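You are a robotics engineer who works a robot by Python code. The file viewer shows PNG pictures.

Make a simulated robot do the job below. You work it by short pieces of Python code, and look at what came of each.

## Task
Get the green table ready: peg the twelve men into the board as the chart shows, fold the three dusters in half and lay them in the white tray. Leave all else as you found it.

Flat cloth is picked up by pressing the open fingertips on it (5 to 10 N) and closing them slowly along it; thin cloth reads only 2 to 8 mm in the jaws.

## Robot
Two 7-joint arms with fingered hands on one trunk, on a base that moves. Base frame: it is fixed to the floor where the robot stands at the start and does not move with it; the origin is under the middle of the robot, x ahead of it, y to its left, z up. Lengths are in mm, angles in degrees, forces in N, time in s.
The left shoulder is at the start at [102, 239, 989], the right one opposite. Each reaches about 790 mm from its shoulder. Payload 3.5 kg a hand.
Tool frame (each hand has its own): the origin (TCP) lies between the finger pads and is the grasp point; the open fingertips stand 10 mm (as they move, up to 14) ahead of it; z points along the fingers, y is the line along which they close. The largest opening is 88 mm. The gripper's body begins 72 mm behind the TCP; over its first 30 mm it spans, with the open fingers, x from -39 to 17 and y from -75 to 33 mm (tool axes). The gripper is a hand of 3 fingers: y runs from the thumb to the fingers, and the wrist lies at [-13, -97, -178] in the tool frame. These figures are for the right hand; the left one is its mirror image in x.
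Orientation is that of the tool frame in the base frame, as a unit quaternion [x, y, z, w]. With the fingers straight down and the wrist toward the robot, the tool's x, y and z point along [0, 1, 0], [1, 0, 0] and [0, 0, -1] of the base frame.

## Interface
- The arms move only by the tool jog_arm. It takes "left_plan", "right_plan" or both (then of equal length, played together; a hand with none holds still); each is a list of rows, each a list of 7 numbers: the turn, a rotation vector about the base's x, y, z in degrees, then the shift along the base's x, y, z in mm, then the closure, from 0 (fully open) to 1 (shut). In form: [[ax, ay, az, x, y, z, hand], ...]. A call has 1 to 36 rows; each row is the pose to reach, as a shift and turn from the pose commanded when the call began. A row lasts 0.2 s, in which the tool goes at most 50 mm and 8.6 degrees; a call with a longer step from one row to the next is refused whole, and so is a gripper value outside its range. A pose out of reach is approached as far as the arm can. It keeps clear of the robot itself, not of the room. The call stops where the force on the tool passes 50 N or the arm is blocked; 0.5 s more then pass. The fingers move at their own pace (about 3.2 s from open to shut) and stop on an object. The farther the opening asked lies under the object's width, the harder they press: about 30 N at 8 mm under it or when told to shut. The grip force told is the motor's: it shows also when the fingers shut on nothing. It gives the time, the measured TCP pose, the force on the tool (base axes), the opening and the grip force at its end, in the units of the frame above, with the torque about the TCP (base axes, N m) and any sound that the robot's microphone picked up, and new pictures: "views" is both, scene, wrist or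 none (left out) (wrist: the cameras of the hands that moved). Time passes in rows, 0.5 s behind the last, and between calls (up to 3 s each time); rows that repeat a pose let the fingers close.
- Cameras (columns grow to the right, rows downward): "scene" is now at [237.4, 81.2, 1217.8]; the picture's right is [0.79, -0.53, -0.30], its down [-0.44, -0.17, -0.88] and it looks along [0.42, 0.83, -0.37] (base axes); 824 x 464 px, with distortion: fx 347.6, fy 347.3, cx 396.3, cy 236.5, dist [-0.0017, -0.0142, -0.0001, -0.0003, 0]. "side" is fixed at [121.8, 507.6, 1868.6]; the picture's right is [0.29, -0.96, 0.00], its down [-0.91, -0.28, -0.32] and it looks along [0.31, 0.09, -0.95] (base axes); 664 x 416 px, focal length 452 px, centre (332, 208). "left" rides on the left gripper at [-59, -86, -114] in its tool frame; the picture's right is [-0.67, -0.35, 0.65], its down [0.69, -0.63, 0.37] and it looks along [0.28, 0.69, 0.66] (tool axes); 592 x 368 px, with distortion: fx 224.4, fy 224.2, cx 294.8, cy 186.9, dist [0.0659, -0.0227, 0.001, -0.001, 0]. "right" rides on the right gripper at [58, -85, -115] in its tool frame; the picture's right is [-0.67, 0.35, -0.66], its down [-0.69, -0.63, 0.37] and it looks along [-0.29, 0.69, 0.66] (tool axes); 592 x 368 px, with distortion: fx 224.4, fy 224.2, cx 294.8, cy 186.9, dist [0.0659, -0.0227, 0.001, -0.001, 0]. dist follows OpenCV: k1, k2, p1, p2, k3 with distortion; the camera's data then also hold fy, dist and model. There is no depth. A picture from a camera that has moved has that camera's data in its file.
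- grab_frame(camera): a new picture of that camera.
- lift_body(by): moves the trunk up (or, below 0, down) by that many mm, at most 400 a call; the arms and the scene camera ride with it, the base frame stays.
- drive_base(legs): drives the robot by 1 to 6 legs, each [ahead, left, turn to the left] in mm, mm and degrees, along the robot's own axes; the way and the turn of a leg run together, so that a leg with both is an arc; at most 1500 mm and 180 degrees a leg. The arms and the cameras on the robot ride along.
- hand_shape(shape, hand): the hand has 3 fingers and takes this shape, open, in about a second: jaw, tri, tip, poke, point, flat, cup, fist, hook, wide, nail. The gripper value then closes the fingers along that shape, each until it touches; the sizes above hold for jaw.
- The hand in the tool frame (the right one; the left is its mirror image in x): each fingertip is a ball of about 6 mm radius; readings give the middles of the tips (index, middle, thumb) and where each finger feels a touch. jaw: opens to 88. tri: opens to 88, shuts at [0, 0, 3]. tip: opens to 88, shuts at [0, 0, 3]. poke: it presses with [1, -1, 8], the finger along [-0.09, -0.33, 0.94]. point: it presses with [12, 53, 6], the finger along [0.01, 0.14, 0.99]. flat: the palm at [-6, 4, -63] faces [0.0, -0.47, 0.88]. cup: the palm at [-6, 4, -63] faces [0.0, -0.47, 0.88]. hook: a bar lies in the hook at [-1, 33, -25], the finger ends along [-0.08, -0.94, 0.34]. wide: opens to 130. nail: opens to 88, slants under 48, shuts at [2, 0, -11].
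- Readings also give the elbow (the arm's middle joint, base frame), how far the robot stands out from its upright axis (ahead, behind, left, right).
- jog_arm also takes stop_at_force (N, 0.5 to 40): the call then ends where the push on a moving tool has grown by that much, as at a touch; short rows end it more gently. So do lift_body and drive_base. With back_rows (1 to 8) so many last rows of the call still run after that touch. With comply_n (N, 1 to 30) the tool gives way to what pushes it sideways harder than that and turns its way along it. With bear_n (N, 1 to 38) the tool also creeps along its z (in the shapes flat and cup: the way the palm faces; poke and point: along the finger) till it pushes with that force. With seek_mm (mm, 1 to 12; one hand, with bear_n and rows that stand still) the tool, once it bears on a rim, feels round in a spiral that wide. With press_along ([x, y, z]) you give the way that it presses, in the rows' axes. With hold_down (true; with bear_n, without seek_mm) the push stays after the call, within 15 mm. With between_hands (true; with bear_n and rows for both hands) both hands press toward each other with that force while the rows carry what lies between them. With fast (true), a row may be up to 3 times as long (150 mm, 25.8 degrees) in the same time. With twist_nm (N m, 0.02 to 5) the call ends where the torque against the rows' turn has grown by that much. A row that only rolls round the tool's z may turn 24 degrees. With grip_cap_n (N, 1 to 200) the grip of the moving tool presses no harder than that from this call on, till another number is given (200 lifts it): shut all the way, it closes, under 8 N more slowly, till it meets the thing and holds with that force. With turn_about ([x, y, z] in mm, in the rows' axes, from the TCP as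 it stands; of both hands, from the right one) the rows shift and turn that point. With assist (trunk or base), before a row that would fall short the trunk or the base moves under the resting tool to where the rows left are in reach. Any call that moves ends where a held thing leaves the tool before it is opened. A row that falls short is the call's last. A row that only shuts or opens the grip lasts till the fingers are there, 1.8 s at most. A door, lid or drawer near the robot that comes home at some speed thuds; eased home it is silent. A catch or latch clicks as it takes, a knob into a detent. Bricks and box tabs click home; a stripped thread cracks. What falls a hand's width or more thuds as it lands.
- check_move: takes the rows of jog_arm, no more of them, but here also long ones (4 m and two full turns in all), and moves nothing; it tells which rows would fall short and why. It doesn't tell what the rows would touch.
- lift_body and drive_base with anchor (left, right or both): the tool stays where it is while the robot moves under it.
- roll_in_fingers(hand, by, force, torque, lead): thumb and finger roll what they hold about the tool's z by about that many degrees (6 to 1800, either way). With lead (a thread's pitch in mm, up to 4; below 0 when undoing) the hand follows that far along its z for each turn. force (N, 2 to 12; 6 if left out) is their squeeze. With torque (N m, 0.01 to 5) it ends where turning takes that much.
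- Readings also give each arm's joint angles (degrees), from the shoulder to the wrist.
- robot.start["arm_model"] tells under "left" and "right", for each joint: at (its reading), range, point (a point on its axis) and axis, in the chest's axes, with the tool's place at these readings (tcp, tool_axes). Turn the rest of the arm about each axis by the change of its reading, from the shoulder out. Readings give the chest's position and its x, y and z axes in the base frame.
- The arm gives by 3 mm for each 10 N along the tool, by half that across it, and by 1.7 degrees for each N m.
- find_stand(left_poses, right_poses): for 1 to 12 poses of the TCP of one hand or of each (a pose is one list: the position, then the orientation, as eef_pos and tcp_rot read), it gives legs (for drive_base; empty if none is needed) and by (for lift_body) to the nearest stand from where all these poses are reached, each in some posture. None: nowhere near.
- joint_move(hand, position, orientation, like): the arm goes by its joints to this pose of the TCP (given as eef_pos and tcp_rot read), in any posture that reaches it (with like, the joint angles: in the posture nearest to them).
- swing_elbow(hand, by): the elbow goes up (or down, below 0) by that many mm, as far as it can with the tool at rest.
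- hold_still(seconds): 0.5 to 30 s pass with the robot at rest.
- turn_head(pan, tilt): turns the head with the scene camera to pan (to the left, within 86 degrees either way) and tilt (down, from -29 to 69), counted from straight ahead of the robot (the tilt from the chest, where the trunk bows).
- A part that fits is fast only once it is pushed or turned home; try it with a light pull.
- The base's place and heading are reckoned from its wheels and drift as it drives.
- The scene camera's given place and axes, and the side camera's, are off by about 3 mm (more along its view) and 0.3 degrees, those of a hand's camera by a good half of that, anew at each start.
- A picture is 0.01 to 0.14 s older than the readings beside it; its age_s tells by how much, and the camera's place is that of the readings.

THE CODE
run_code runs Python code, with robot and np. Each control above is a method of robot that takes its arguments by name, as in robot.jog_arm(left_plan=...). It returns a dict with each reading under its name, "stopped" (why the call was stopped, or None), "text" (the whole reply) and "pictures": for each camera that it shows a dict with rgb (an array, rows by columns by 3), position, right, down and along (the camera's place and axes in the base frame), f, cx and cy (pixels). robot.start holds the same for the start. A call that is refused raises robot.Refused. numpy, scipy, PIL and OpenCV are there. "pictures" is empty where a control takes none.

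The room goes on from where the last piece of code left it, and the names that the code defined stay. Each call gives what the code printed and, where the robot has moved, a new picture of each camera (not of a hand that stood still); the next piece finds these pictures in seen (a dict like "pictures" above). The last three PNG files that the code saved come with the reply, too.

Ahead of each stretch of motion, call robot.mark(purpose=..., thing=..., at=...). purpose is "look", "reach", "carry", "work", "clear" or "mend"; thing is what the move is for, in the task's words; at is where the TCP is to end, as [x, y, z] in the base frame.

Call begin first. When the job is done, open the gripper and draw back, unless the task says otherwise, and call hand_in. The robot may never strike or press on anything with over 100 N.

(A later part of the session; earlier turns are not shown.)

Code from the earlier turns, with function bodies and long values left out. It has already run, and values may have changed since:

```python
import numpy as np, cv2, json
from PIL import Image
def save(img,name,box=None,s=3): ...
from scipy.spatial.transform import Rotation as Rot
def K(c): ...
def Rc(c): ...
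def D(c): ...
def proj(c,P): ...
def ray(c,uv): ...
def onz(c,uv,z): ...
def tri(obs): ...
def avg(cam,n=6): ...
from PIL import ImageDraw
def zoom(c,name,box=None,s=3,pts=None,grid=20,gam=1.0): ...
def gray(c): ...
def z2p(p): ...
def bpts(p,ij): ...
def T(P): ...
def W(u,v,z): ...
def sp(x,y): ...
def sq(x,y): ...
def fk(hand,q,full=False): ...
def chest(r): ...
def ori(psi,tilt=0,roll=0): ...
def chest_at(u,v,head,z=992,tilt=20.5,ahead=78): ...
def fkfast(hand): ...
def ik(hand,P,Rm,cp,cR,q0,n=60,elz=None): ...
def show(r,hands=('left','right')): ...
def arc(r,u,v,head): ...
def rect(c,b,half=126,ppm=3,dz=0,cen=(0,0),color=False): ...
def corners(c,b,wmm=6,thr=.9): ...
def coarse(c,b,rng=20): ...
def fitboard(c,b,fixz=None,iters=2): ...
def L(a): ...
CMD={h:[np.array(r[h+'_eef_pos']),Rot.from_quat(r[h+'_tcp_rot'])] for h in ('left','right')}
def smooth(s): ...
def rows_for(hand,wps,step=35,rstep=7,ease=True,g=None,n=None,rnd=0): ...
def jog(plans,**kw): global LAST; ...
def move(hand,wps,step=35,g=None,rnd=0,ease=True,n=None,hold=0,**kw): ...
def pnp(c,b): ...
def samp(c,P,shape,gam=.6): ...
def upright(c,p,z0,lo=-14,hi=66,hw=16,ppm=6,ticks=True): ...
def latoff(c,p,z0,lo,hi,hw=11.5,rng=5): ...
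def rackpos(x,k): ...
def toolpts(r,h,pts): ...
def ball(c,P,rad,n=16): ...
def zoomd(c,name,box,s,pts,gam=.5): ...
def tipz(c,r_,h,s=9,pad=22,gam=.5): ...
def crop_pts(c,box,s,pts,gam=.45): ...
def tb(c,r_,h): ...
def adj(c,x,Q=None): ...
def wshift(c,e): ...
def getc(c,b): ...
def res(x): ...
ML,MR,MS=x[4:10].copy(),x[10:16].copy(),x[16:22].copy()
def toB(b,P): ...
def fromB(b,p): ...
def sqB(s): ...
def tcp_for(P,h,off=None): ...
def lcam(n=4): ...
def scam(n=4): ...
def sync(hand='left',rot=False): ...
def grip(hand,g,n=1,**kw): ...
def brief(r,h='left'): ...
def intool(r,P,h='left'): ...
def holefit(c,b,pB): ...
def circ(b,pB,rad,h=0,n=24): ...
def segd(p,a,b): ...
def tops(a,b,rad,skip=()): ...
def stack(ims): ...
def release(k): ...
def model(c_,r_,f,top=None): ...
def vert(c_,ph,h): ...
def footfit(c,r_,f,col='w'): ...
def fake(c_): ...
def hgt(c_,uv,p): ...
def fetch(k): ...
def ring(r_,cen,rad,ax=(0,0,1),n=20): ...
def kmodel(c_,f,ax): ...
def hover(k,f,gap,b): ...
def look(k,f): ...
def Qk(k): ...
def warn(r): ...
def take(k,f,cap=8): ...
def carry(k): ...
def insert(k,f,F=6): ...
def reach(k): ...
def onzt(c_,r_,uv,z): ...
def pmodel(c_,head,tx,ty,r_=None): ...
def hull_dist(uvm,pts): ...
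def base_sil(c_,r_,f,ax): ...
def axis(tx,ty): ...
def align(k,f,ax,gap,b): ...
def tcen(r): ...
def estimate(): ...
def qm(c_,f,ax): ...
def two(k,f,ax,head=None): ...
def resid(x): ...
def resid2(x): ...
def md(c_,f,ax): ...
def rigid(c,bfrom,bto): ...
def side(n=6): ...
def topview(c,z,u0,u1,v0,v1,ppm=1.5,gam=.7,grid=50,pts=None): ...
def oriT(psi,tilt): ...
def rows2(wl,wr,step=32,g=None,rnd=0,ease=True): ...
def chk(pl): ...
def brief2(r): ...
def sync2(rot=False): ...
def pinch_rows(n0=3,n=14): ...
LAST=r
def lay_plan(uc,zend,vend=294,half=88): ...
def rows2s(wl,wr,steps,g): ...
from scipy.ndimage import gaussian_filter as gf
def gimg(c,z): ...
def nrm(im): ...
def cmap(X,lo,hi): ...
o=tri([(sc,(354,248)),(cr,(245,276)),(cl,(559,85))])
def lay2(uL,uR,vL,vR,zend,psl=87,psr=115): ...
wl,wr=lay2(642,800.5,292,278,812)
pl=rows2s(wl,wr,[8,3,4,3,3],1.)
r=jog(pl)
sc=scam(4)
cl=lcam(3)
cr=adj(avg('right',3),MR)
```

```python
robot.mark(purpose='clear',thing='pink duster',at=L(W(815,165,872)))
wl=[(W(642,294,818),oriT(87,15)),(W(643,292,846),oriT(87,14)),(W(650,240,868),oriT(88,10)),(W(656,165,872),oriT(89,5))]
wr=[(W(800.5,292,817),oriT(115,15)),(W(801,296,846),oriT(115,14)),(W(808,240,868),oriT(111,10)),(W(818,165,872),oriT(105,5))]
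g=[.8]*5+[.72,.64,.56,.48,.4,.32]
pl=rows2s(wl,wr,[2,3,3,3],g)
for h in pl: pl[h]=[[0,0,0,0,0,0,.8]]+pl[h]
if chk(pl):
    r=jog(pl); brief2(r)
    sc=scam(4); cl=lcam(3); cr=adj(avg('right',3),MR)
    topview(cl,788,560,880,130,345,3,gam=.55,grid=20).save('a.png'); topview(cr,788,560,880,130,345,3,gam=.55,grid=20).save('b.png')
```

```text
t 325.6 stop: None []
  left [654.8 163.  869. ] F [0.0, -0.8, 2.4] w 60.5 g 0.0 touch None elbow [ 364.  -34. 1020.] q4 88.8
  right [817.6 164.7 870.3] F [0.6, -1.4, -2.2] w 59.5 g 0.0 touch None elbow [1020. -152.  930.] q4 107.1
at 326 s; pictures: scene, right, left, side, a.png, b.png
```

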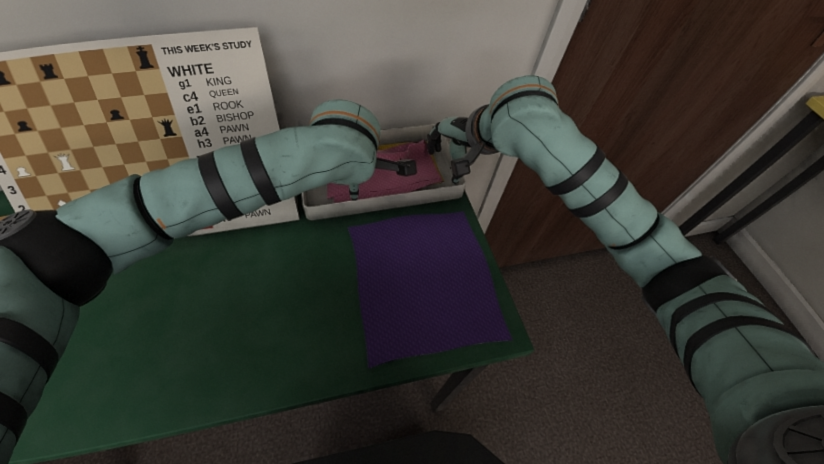

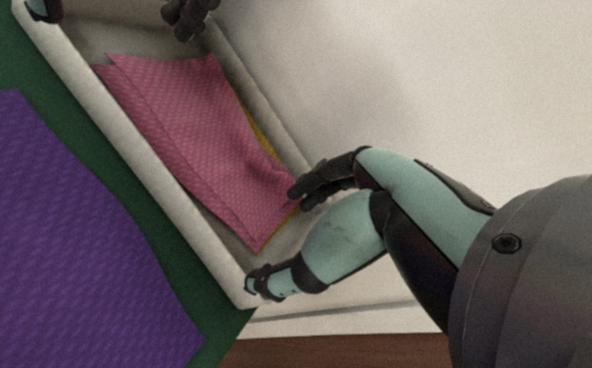

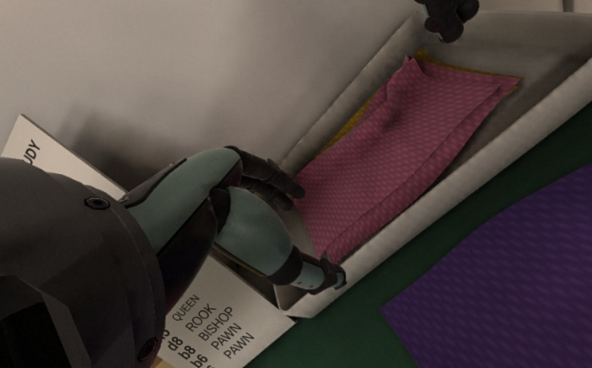

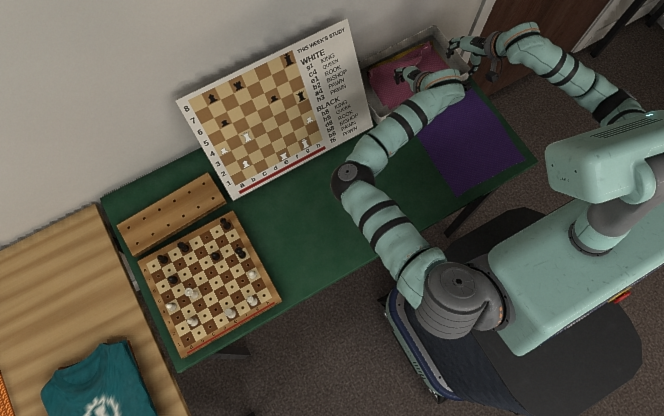

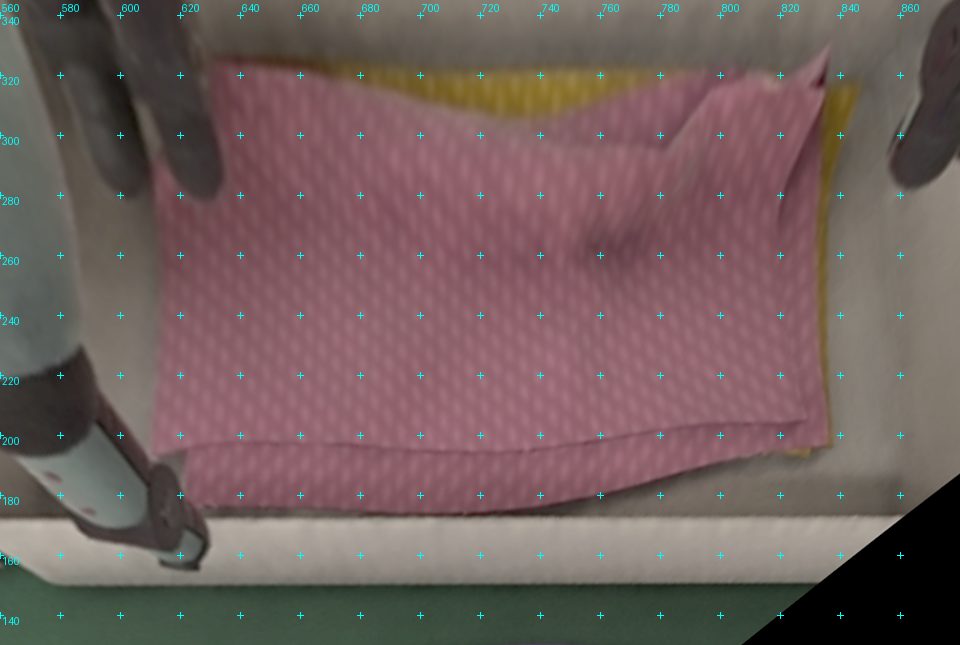

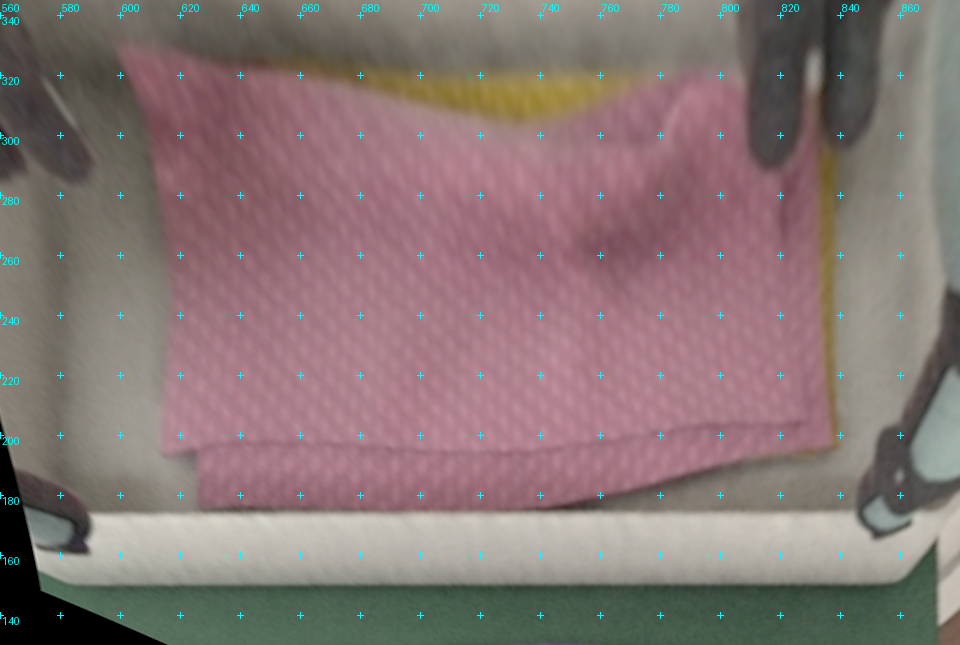

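```python
cl=lcam(10); cr=adj(avg('right',10),MR); sc=scam(8)
us=np.arange(600,850,1/2); vs=np.arange(335,165,-1/2); A,B=np.meshgrid(us,vs)
zs=np.arange(778,830,.75); C=[]
for z in zs:
    a,b=nrm(gimg(cl,z)),nrm(gimg(cr,z)); C.append(gf(a*b,(3,9)))
C=np.array(C); out=[]
for u in (645,680,720,760,800):
    j=np.argmin(abs(us-u)); s=Image.fromarray(cmap(C[:,:,j][::-1,::-1],-.5,1.)).resize((680,208),Image.BILINEAR); d=ImageDraw.Draw(s)
    for v in range(180,335,20): d.text(((v-165)*4,2),str(v),fill=(255,255,255))
    for z in (790,800,810,820): d.text((2,(830-z)*4-5),str(z),fill=(255,255,255))
    d.text((40,20),'u=%d'%u,fill=(255,255,255)); out.append(np.array(s))
Image.fromarray(np.vstack(out)).save('a.png')
topview(sc,780,600,900,-160,160,3,gam=.5,grid=20).save('b.png')
for nm,obs in {'pinkfoldR':[(cl,(409,56)),(cr,(305,200))]}.items(): pass
zoom(cl,'c.png',(280,20,560,280),3.4,gam=.5)
```

```text
at 326 s; pictures: a.png, b.png, c.png
```

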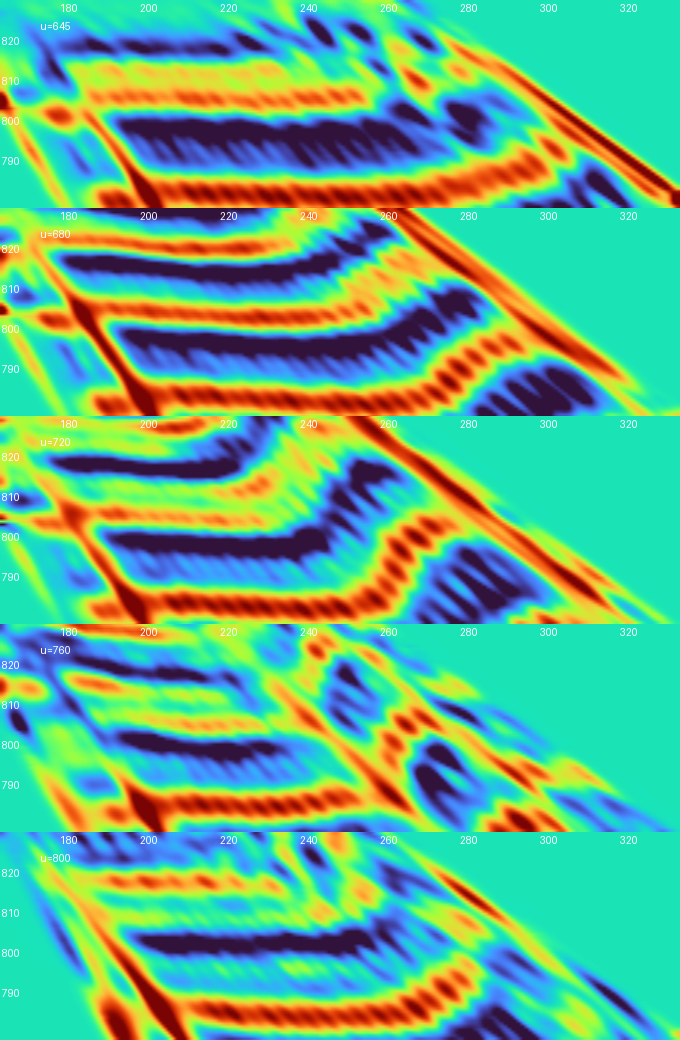

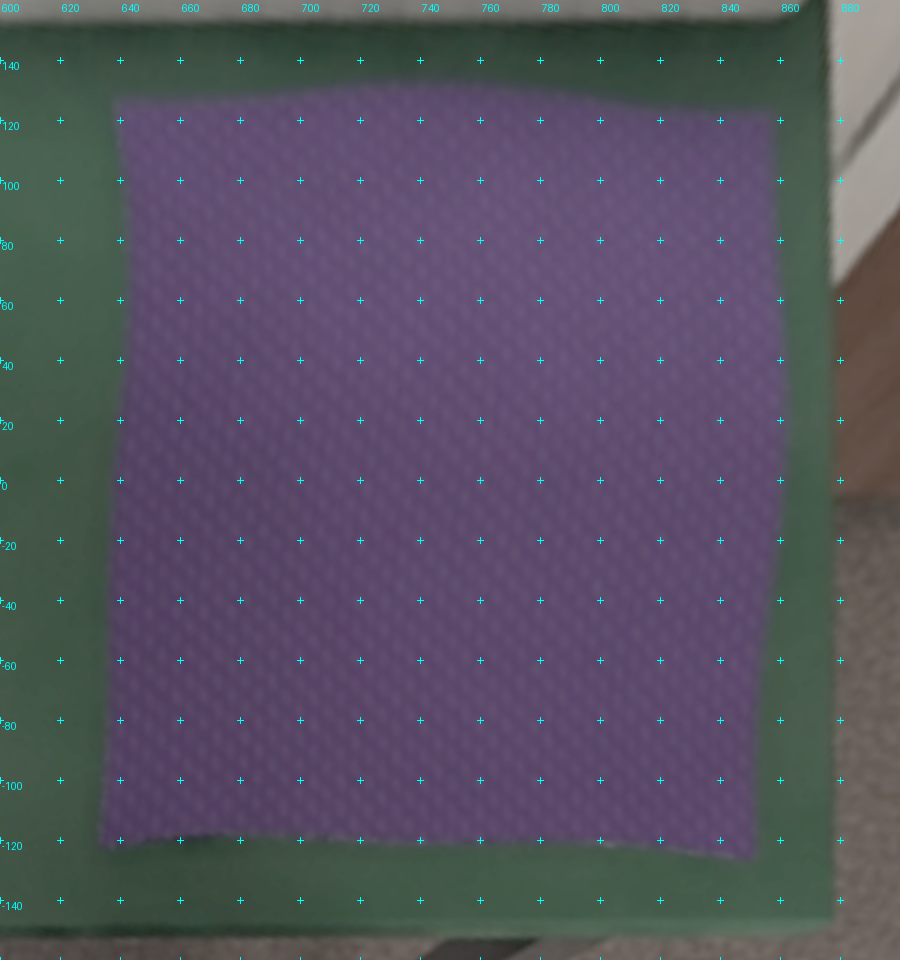

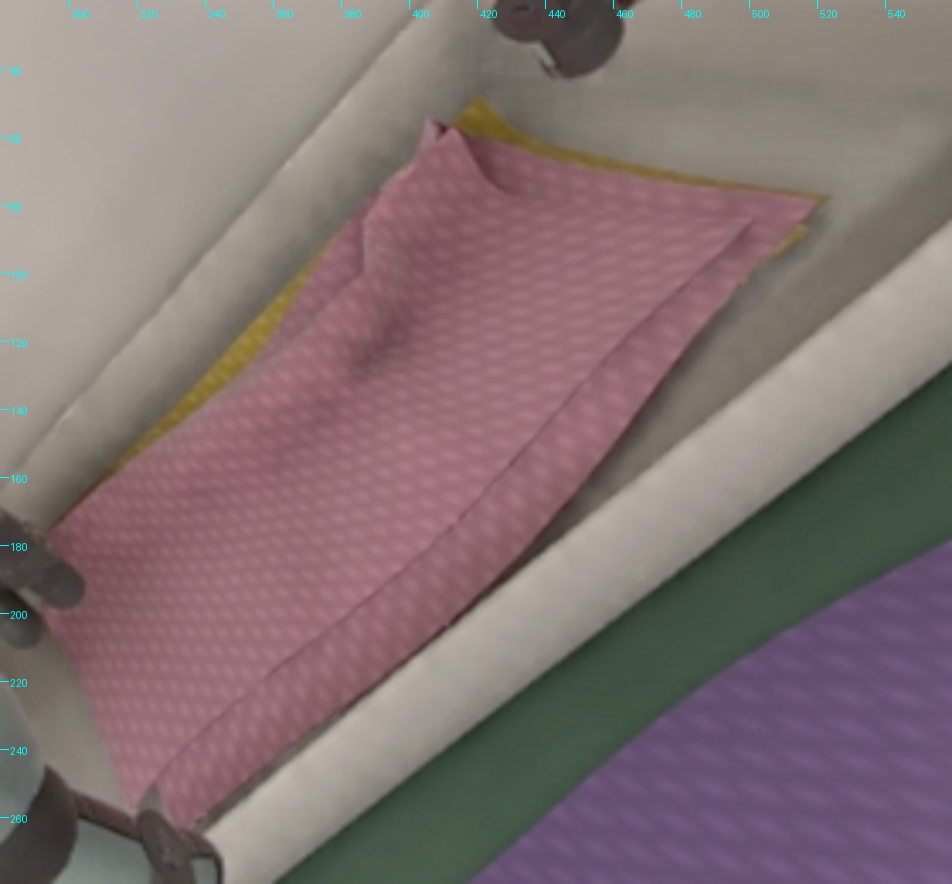

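```python
G3=.11
QL,QR=oriT(88,1),oriT(97,1)
wl=[(W(662,70,852),oriT(88,2)),(W(666,12,818),QL),(W(666,8,796),QL)]
wr=[(W(827,68,852),oriT(100,2)),(W(832,8,818),QR),(W(832,4,796),QR)]
pl=rows2s(wl,wr,[4,3,3],G3)
t=rows2s(wl+[(W(666,8,790),QL),(W(662,25,860),QL),(W(652,70,925),oriT(88,2))],wr+[(W(832,4,790),QR),(W(828,22,860),oriT(101,1)),(W(818,68,925),oriT(108,2))],[4,3,3,1,3,4],G3)
ok=chk(pl); print(ok,chk(t))
if ok:
    robot.mark(purpose='reach',thing='purple duster (middle line)',at=L(W(832,4,796)))
    r=jog(pl); brief2(r); print(r['left_fingertips'],r['right_fingertips'])
    cl=lcam(3); cr=adj(avg('right',3),MR)
    def tips(h): return T(np.array(LAST[h+'_eef_pos'])+Rot.from_quat(LAST[h+'_tcp_rot']).apply(LAST[h+'_fingertips']))
    print(tips('left').round(1),tips('right').round(1))
    a=topview(cr,781,740,890,-110,150,3.2,gam=.5,grid=20,pts=tips('right')); b=topview(cl,781,610,760,-110,150,3.2,gam=.5,grid=20,pts=tips('left'))
    im=Image.new('RGB',(a.width*2,a.height)); im.paste(b,(0,0)); im.paste(a,(a.width,0)); im.save('a.png')
```

```text
True True
t 327.9 stop: None []
  left [664.5   5.6 793.1] F [0.7, -2.2, 1.6] w 80.2 g 0.0 touch None elbow [363. -59. 960.] q4 110.9
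  right [831.7   3.1 794.8] F [-0.7, -0.2, -1.1] w 78.5 g 0.1 touch None elbow [1064. -278.  891.] q4 135.3
[[-4.7, 44.5, 4.4], [10.3, 45.9, 3.1], [-0.5, -46.3, 3.3]] [[5.2, 45.0, 3.1], [-8.5, 45.0, 3.2], [0.6, -45.4, 3.4]]
[[670.8  50.  789.2]
 [655.9  51.9 790.6]
 [663.4 -40.6 789.3]] [[820.9  47.2 792.4]
 [834.5  48.9 792.3]
 [836.7 -41.9 790.7]]
at 328 s; pictures: scene, right, left, side, a.png
```

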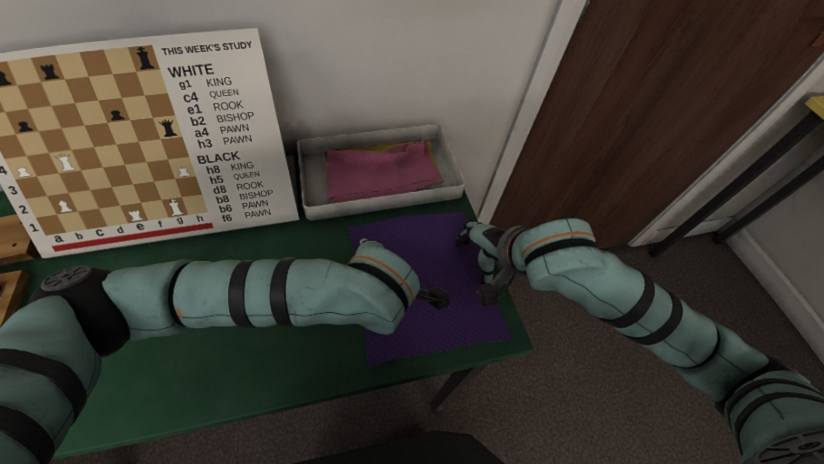

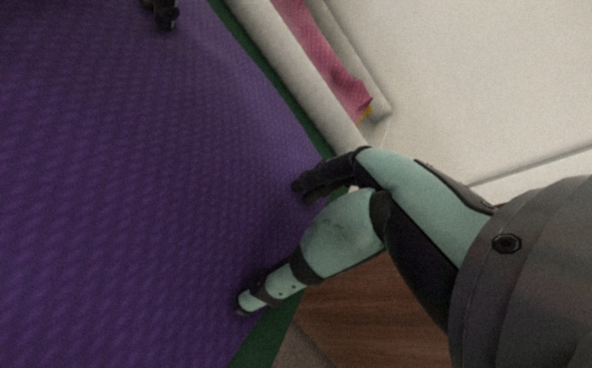

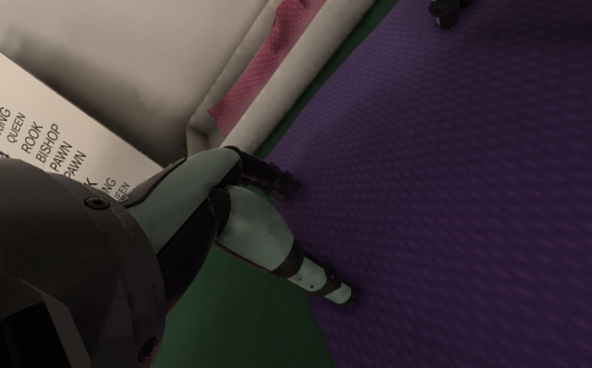

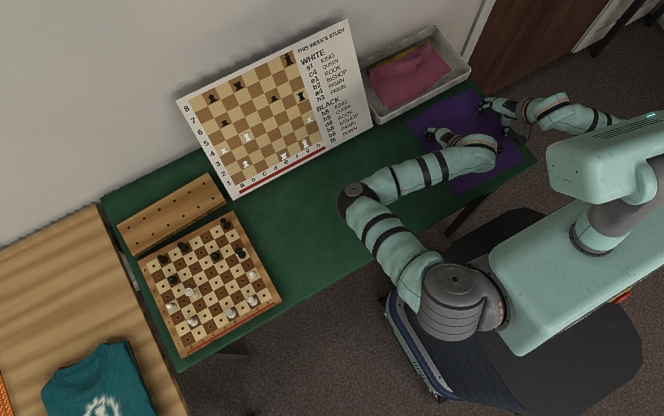

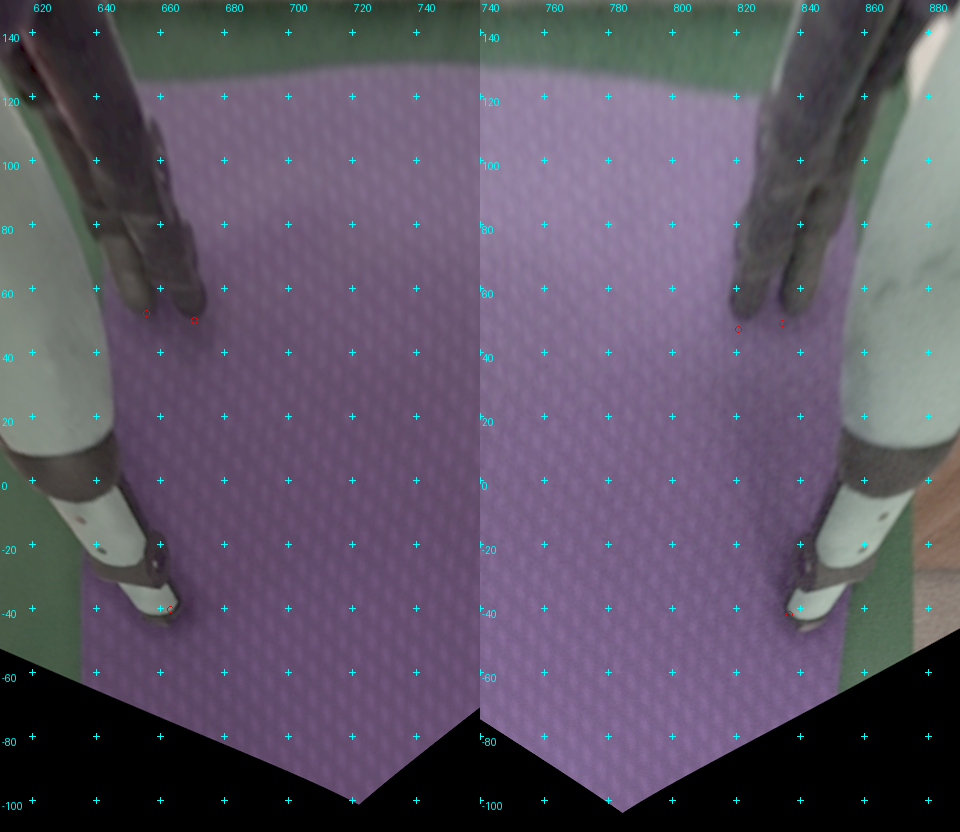

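```python
robot.mark(purpose='work',thing='purple duster (pinch up its middle line)',at=L(W(832,4,789)))
rows=[[0,0,0,0,0,0,G3]]*6+[[0,0,0,0,0,0,1.]]*13
r=jog({'left':rows,'right':rows},bear_n=7,grip_cap_n=7)
brief2(r); print(r['left_fingertips'],r['right_fingertips'])
cr=adj(avg('right',3),MR); cl=lcam(3); sc=scam(4)
a=topview(cr,781,740,890,-110,150,3.2,gam=.5,grid=20,pts=tips('right')); b=topview(cl,781,610,760,-110,150,3.2,gam=.5,grid=20,pts=tips('left'))
im=Image.new('RGB',(a.width*2,a.height)); im.paste(b,(0,0)); im.paste(a,(a.width,0)); im.save('a.png')
topview(sc,780,600,900,-160,160,3,gam=.5,grid=20).save('b.png')
```

```text
t 334.8 stop: None []
  left [664.6   5.1 789.7] F [1.3, -0.7, 5.6] w 10.9 g 6.8 touch None elbow [363. -60. 958.] q4 110.2
  right [830.5   1.7 789.7] F [-3.2, -4.6, 7.5] w 28.9 g 7.2 touch None elbow [1062. -279.  889.] q4 134.4
[[-5.0, 2.9, 2.3], [9.0, 5.0, 2.5], [-1.1, -12.4, 0.8]] [[3.8, 9.0, 1.8], [-9.4, 20.4, 3.5], [0.1, -25.0, 1.5]]
at 335 s; pictures: scene, right, left, side, a.png, b.png
```

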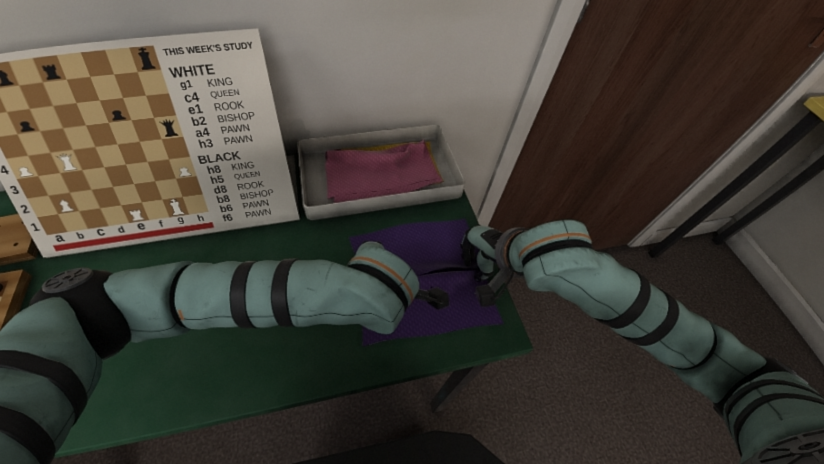

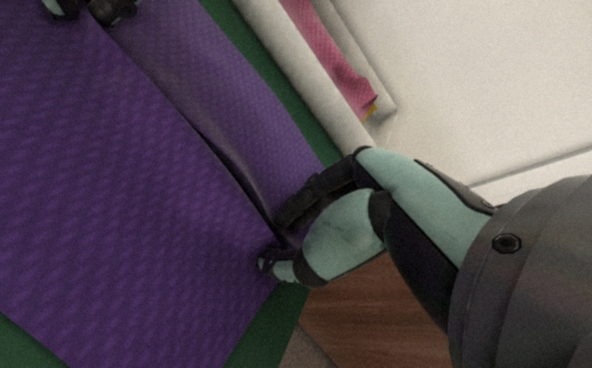

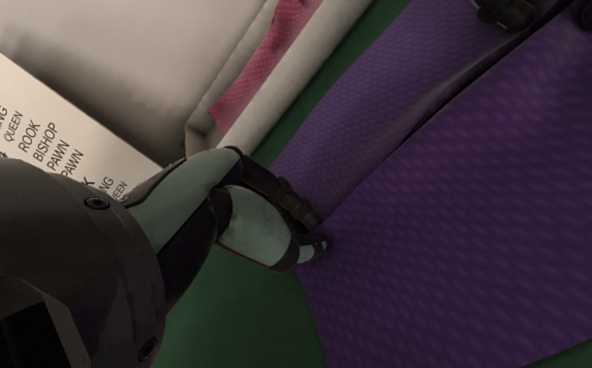

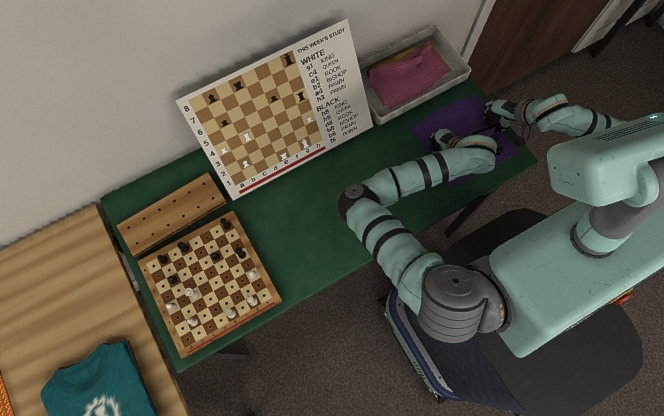

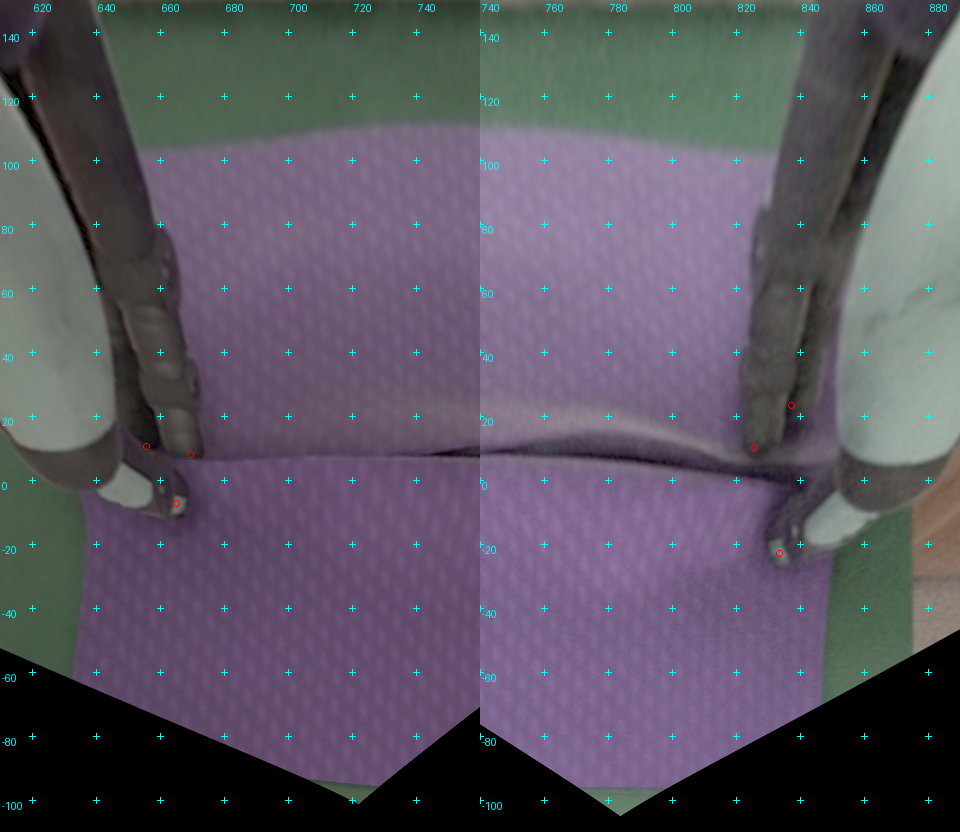

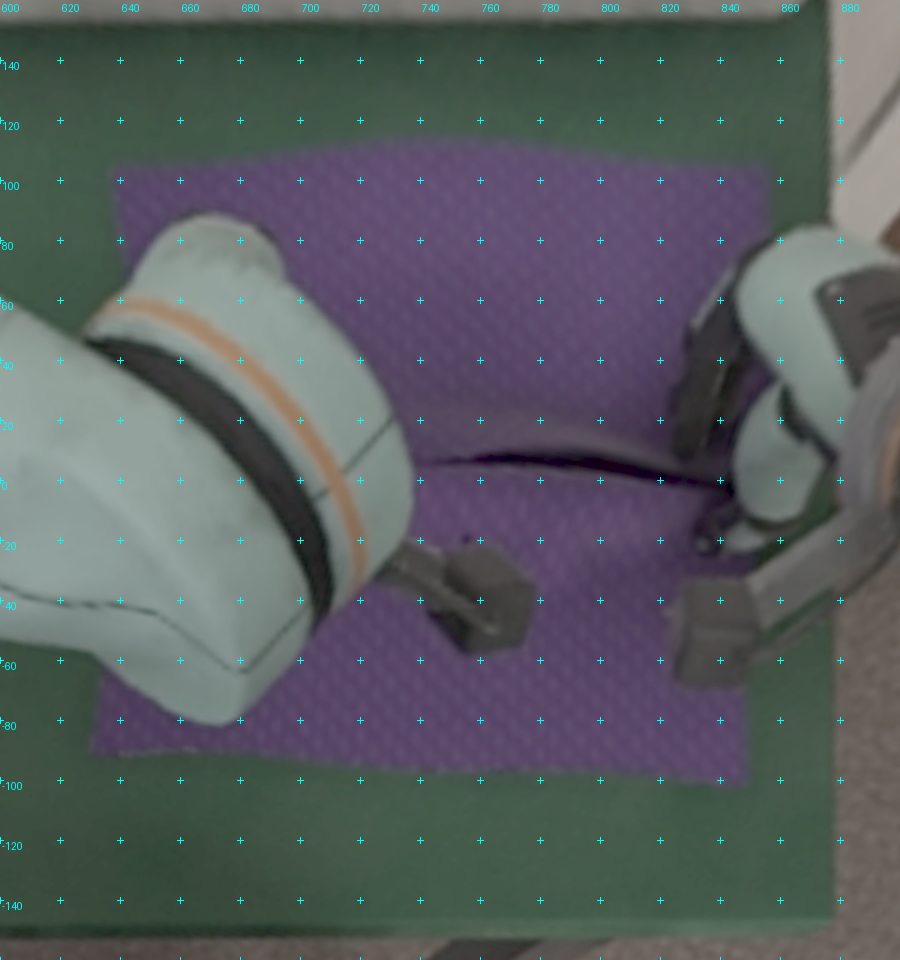

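```python
rows=[[0,0,0,0,0,0,1.]]*6
r=jog({'left':rows,'right':rows},bear_n=5,grip_cap_n=11)
brief2(r); print(r['left_fingertips'],r['right_fingertips'])
cr=adj(avg('right',3),MR); cl=lcam(3); sc=scam(4)
zoom(cr,'a.png',(170,120,370,310),4.5,gam=.45); zoom(cl,'b.png',(230,120,430,310),4.5,gam=.45)
topview(sc,780,600,900,-160,160,3,gam=.5,grid=20).save('c.png')
```

```text
t 337.0 stop: None []
  left [664.5   6.  791.2] F [2.8, -1.7, 4.8] w 0.7 g 11.5 touch None elbow [363. -60. 959.] q4 110.5
  right [830.3   3.9 789.5] F [-0.4, 2.4, 7.3] w 7.5 g 11.4 touch None elbow [1062. -280.  888.] q4 134.5
[[-7.2, 0.6, 1.8], [9.9, 1.2, 2.5], [-3.0, -11.4, 1.7]] [[4.4, 1.6, 2.9], [-8.8, 9.0, 2.3], [0.2, -10.8, 2.0]]
at 337 s; pictures: scene, right, left, side, a.png, b.png, c.png
```

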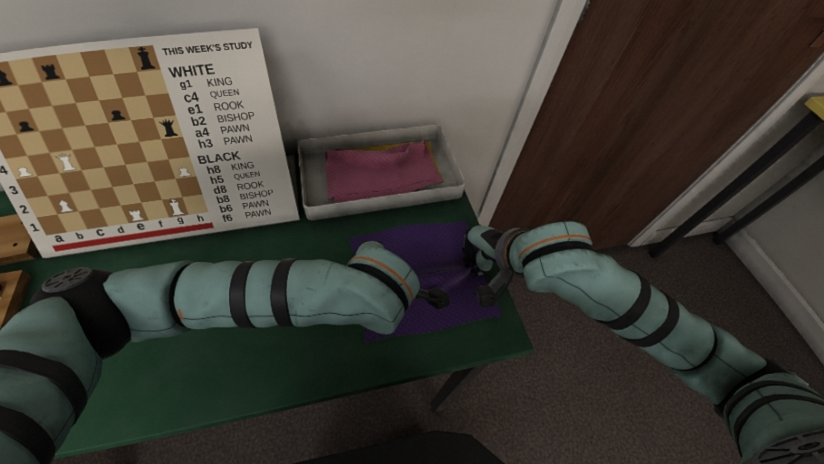

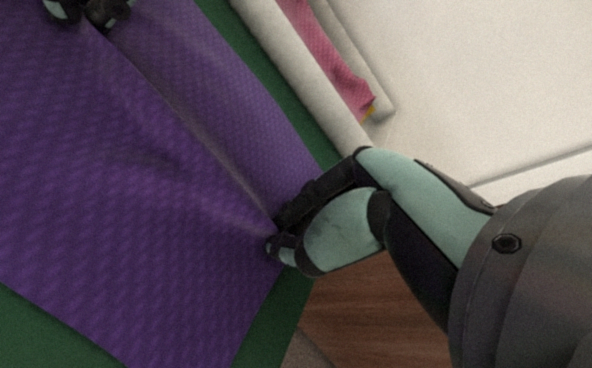

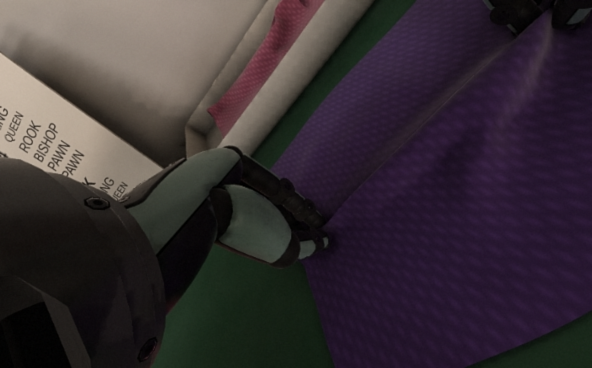

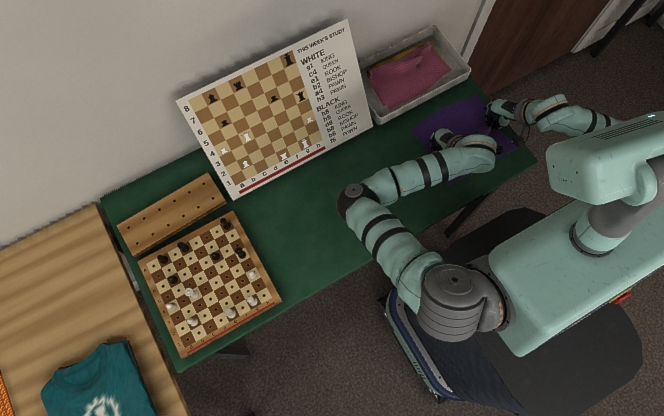

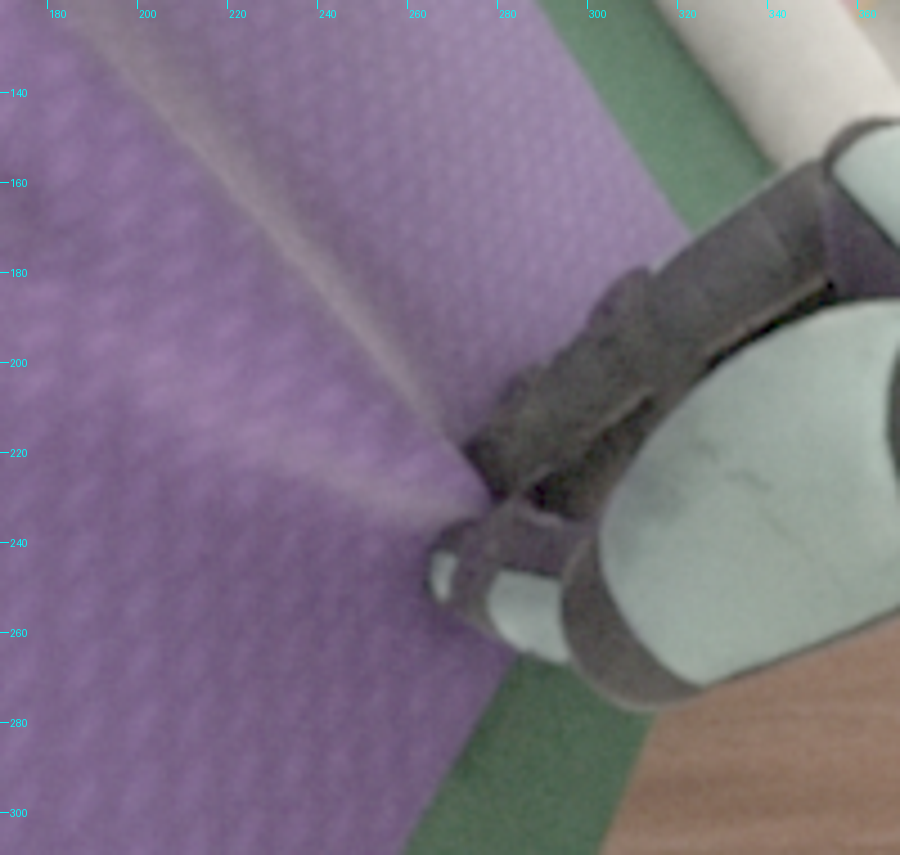

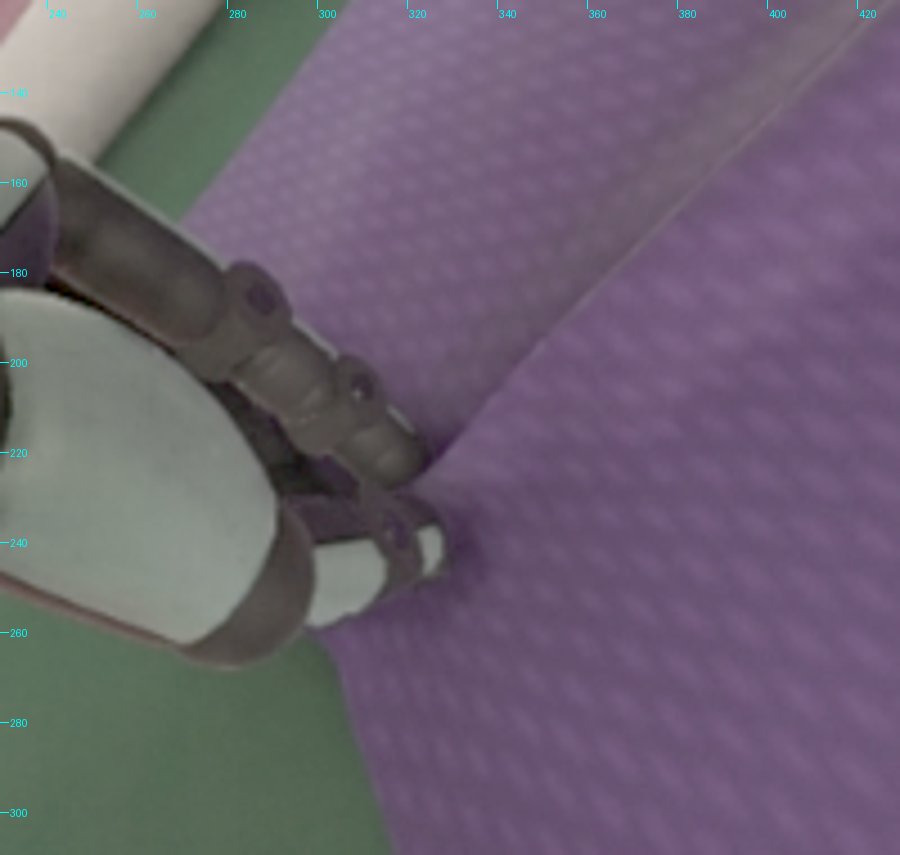

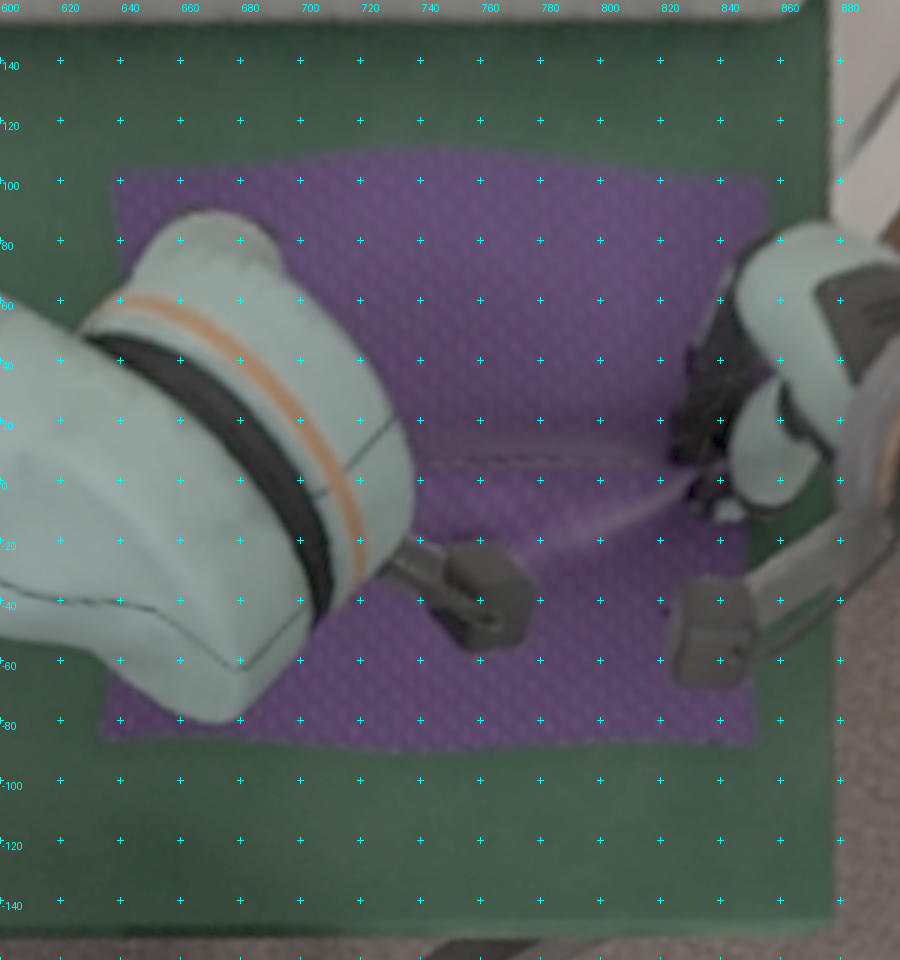

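```python
sync2()
robot.mark(purpose='work',thing='purple duster (lift by its middle so it folds in half)',at=L(W(820,62,925)))
wl=[(W(664.5,6,806),QL),(W(662,22,860),QL),(W(654,62,925),oriT(88,2))]
wr=[(W(830.3,4,805),QR),(W(828,21,860),oriT(100,1)),(W(820,62,925),oriT(105,2))]
pl=rows2s(wl,wr,[3,4,5],1.)
if chk(pl):
    r=jog(pl); brief2(r); print(r['left_fingertips'],r['right_fingertips'])
    sc=scam(4); cl=lcam(5); cr=adj(avg('right',5),MR)
    zoom(cr,'a.png',(40,0,340,330),3,gam=.45); zoom(cl,'b.png',(270,0,592,330),3,gam=.45)
```

```text
t 340.0 stop: None []
  left [654.7  62.5 923.7] F [2.2, -1.5, 0.8] w 0.0 g 11.4 touch None elbow [ 357.  -30. 1037.] q4 110.3
  right [821.2  61.8 921.6] F [1.8, -1.0, -3.1] w 0.0 g 11.5 touch None elbow [1065. -177.  958.] q4 130.3
[[-2.2, 1.6, 2.9], [7.9, -3.4, 1.7], [-1.5, -10.1, 2.0]] [[7.2, 1.0, 2.8], [-9.0, 6.3, 2.7], [-0.3, -7.7, 2.5]]
at 341 s; pictures: scene, right, left, side, a.png, b.png
```

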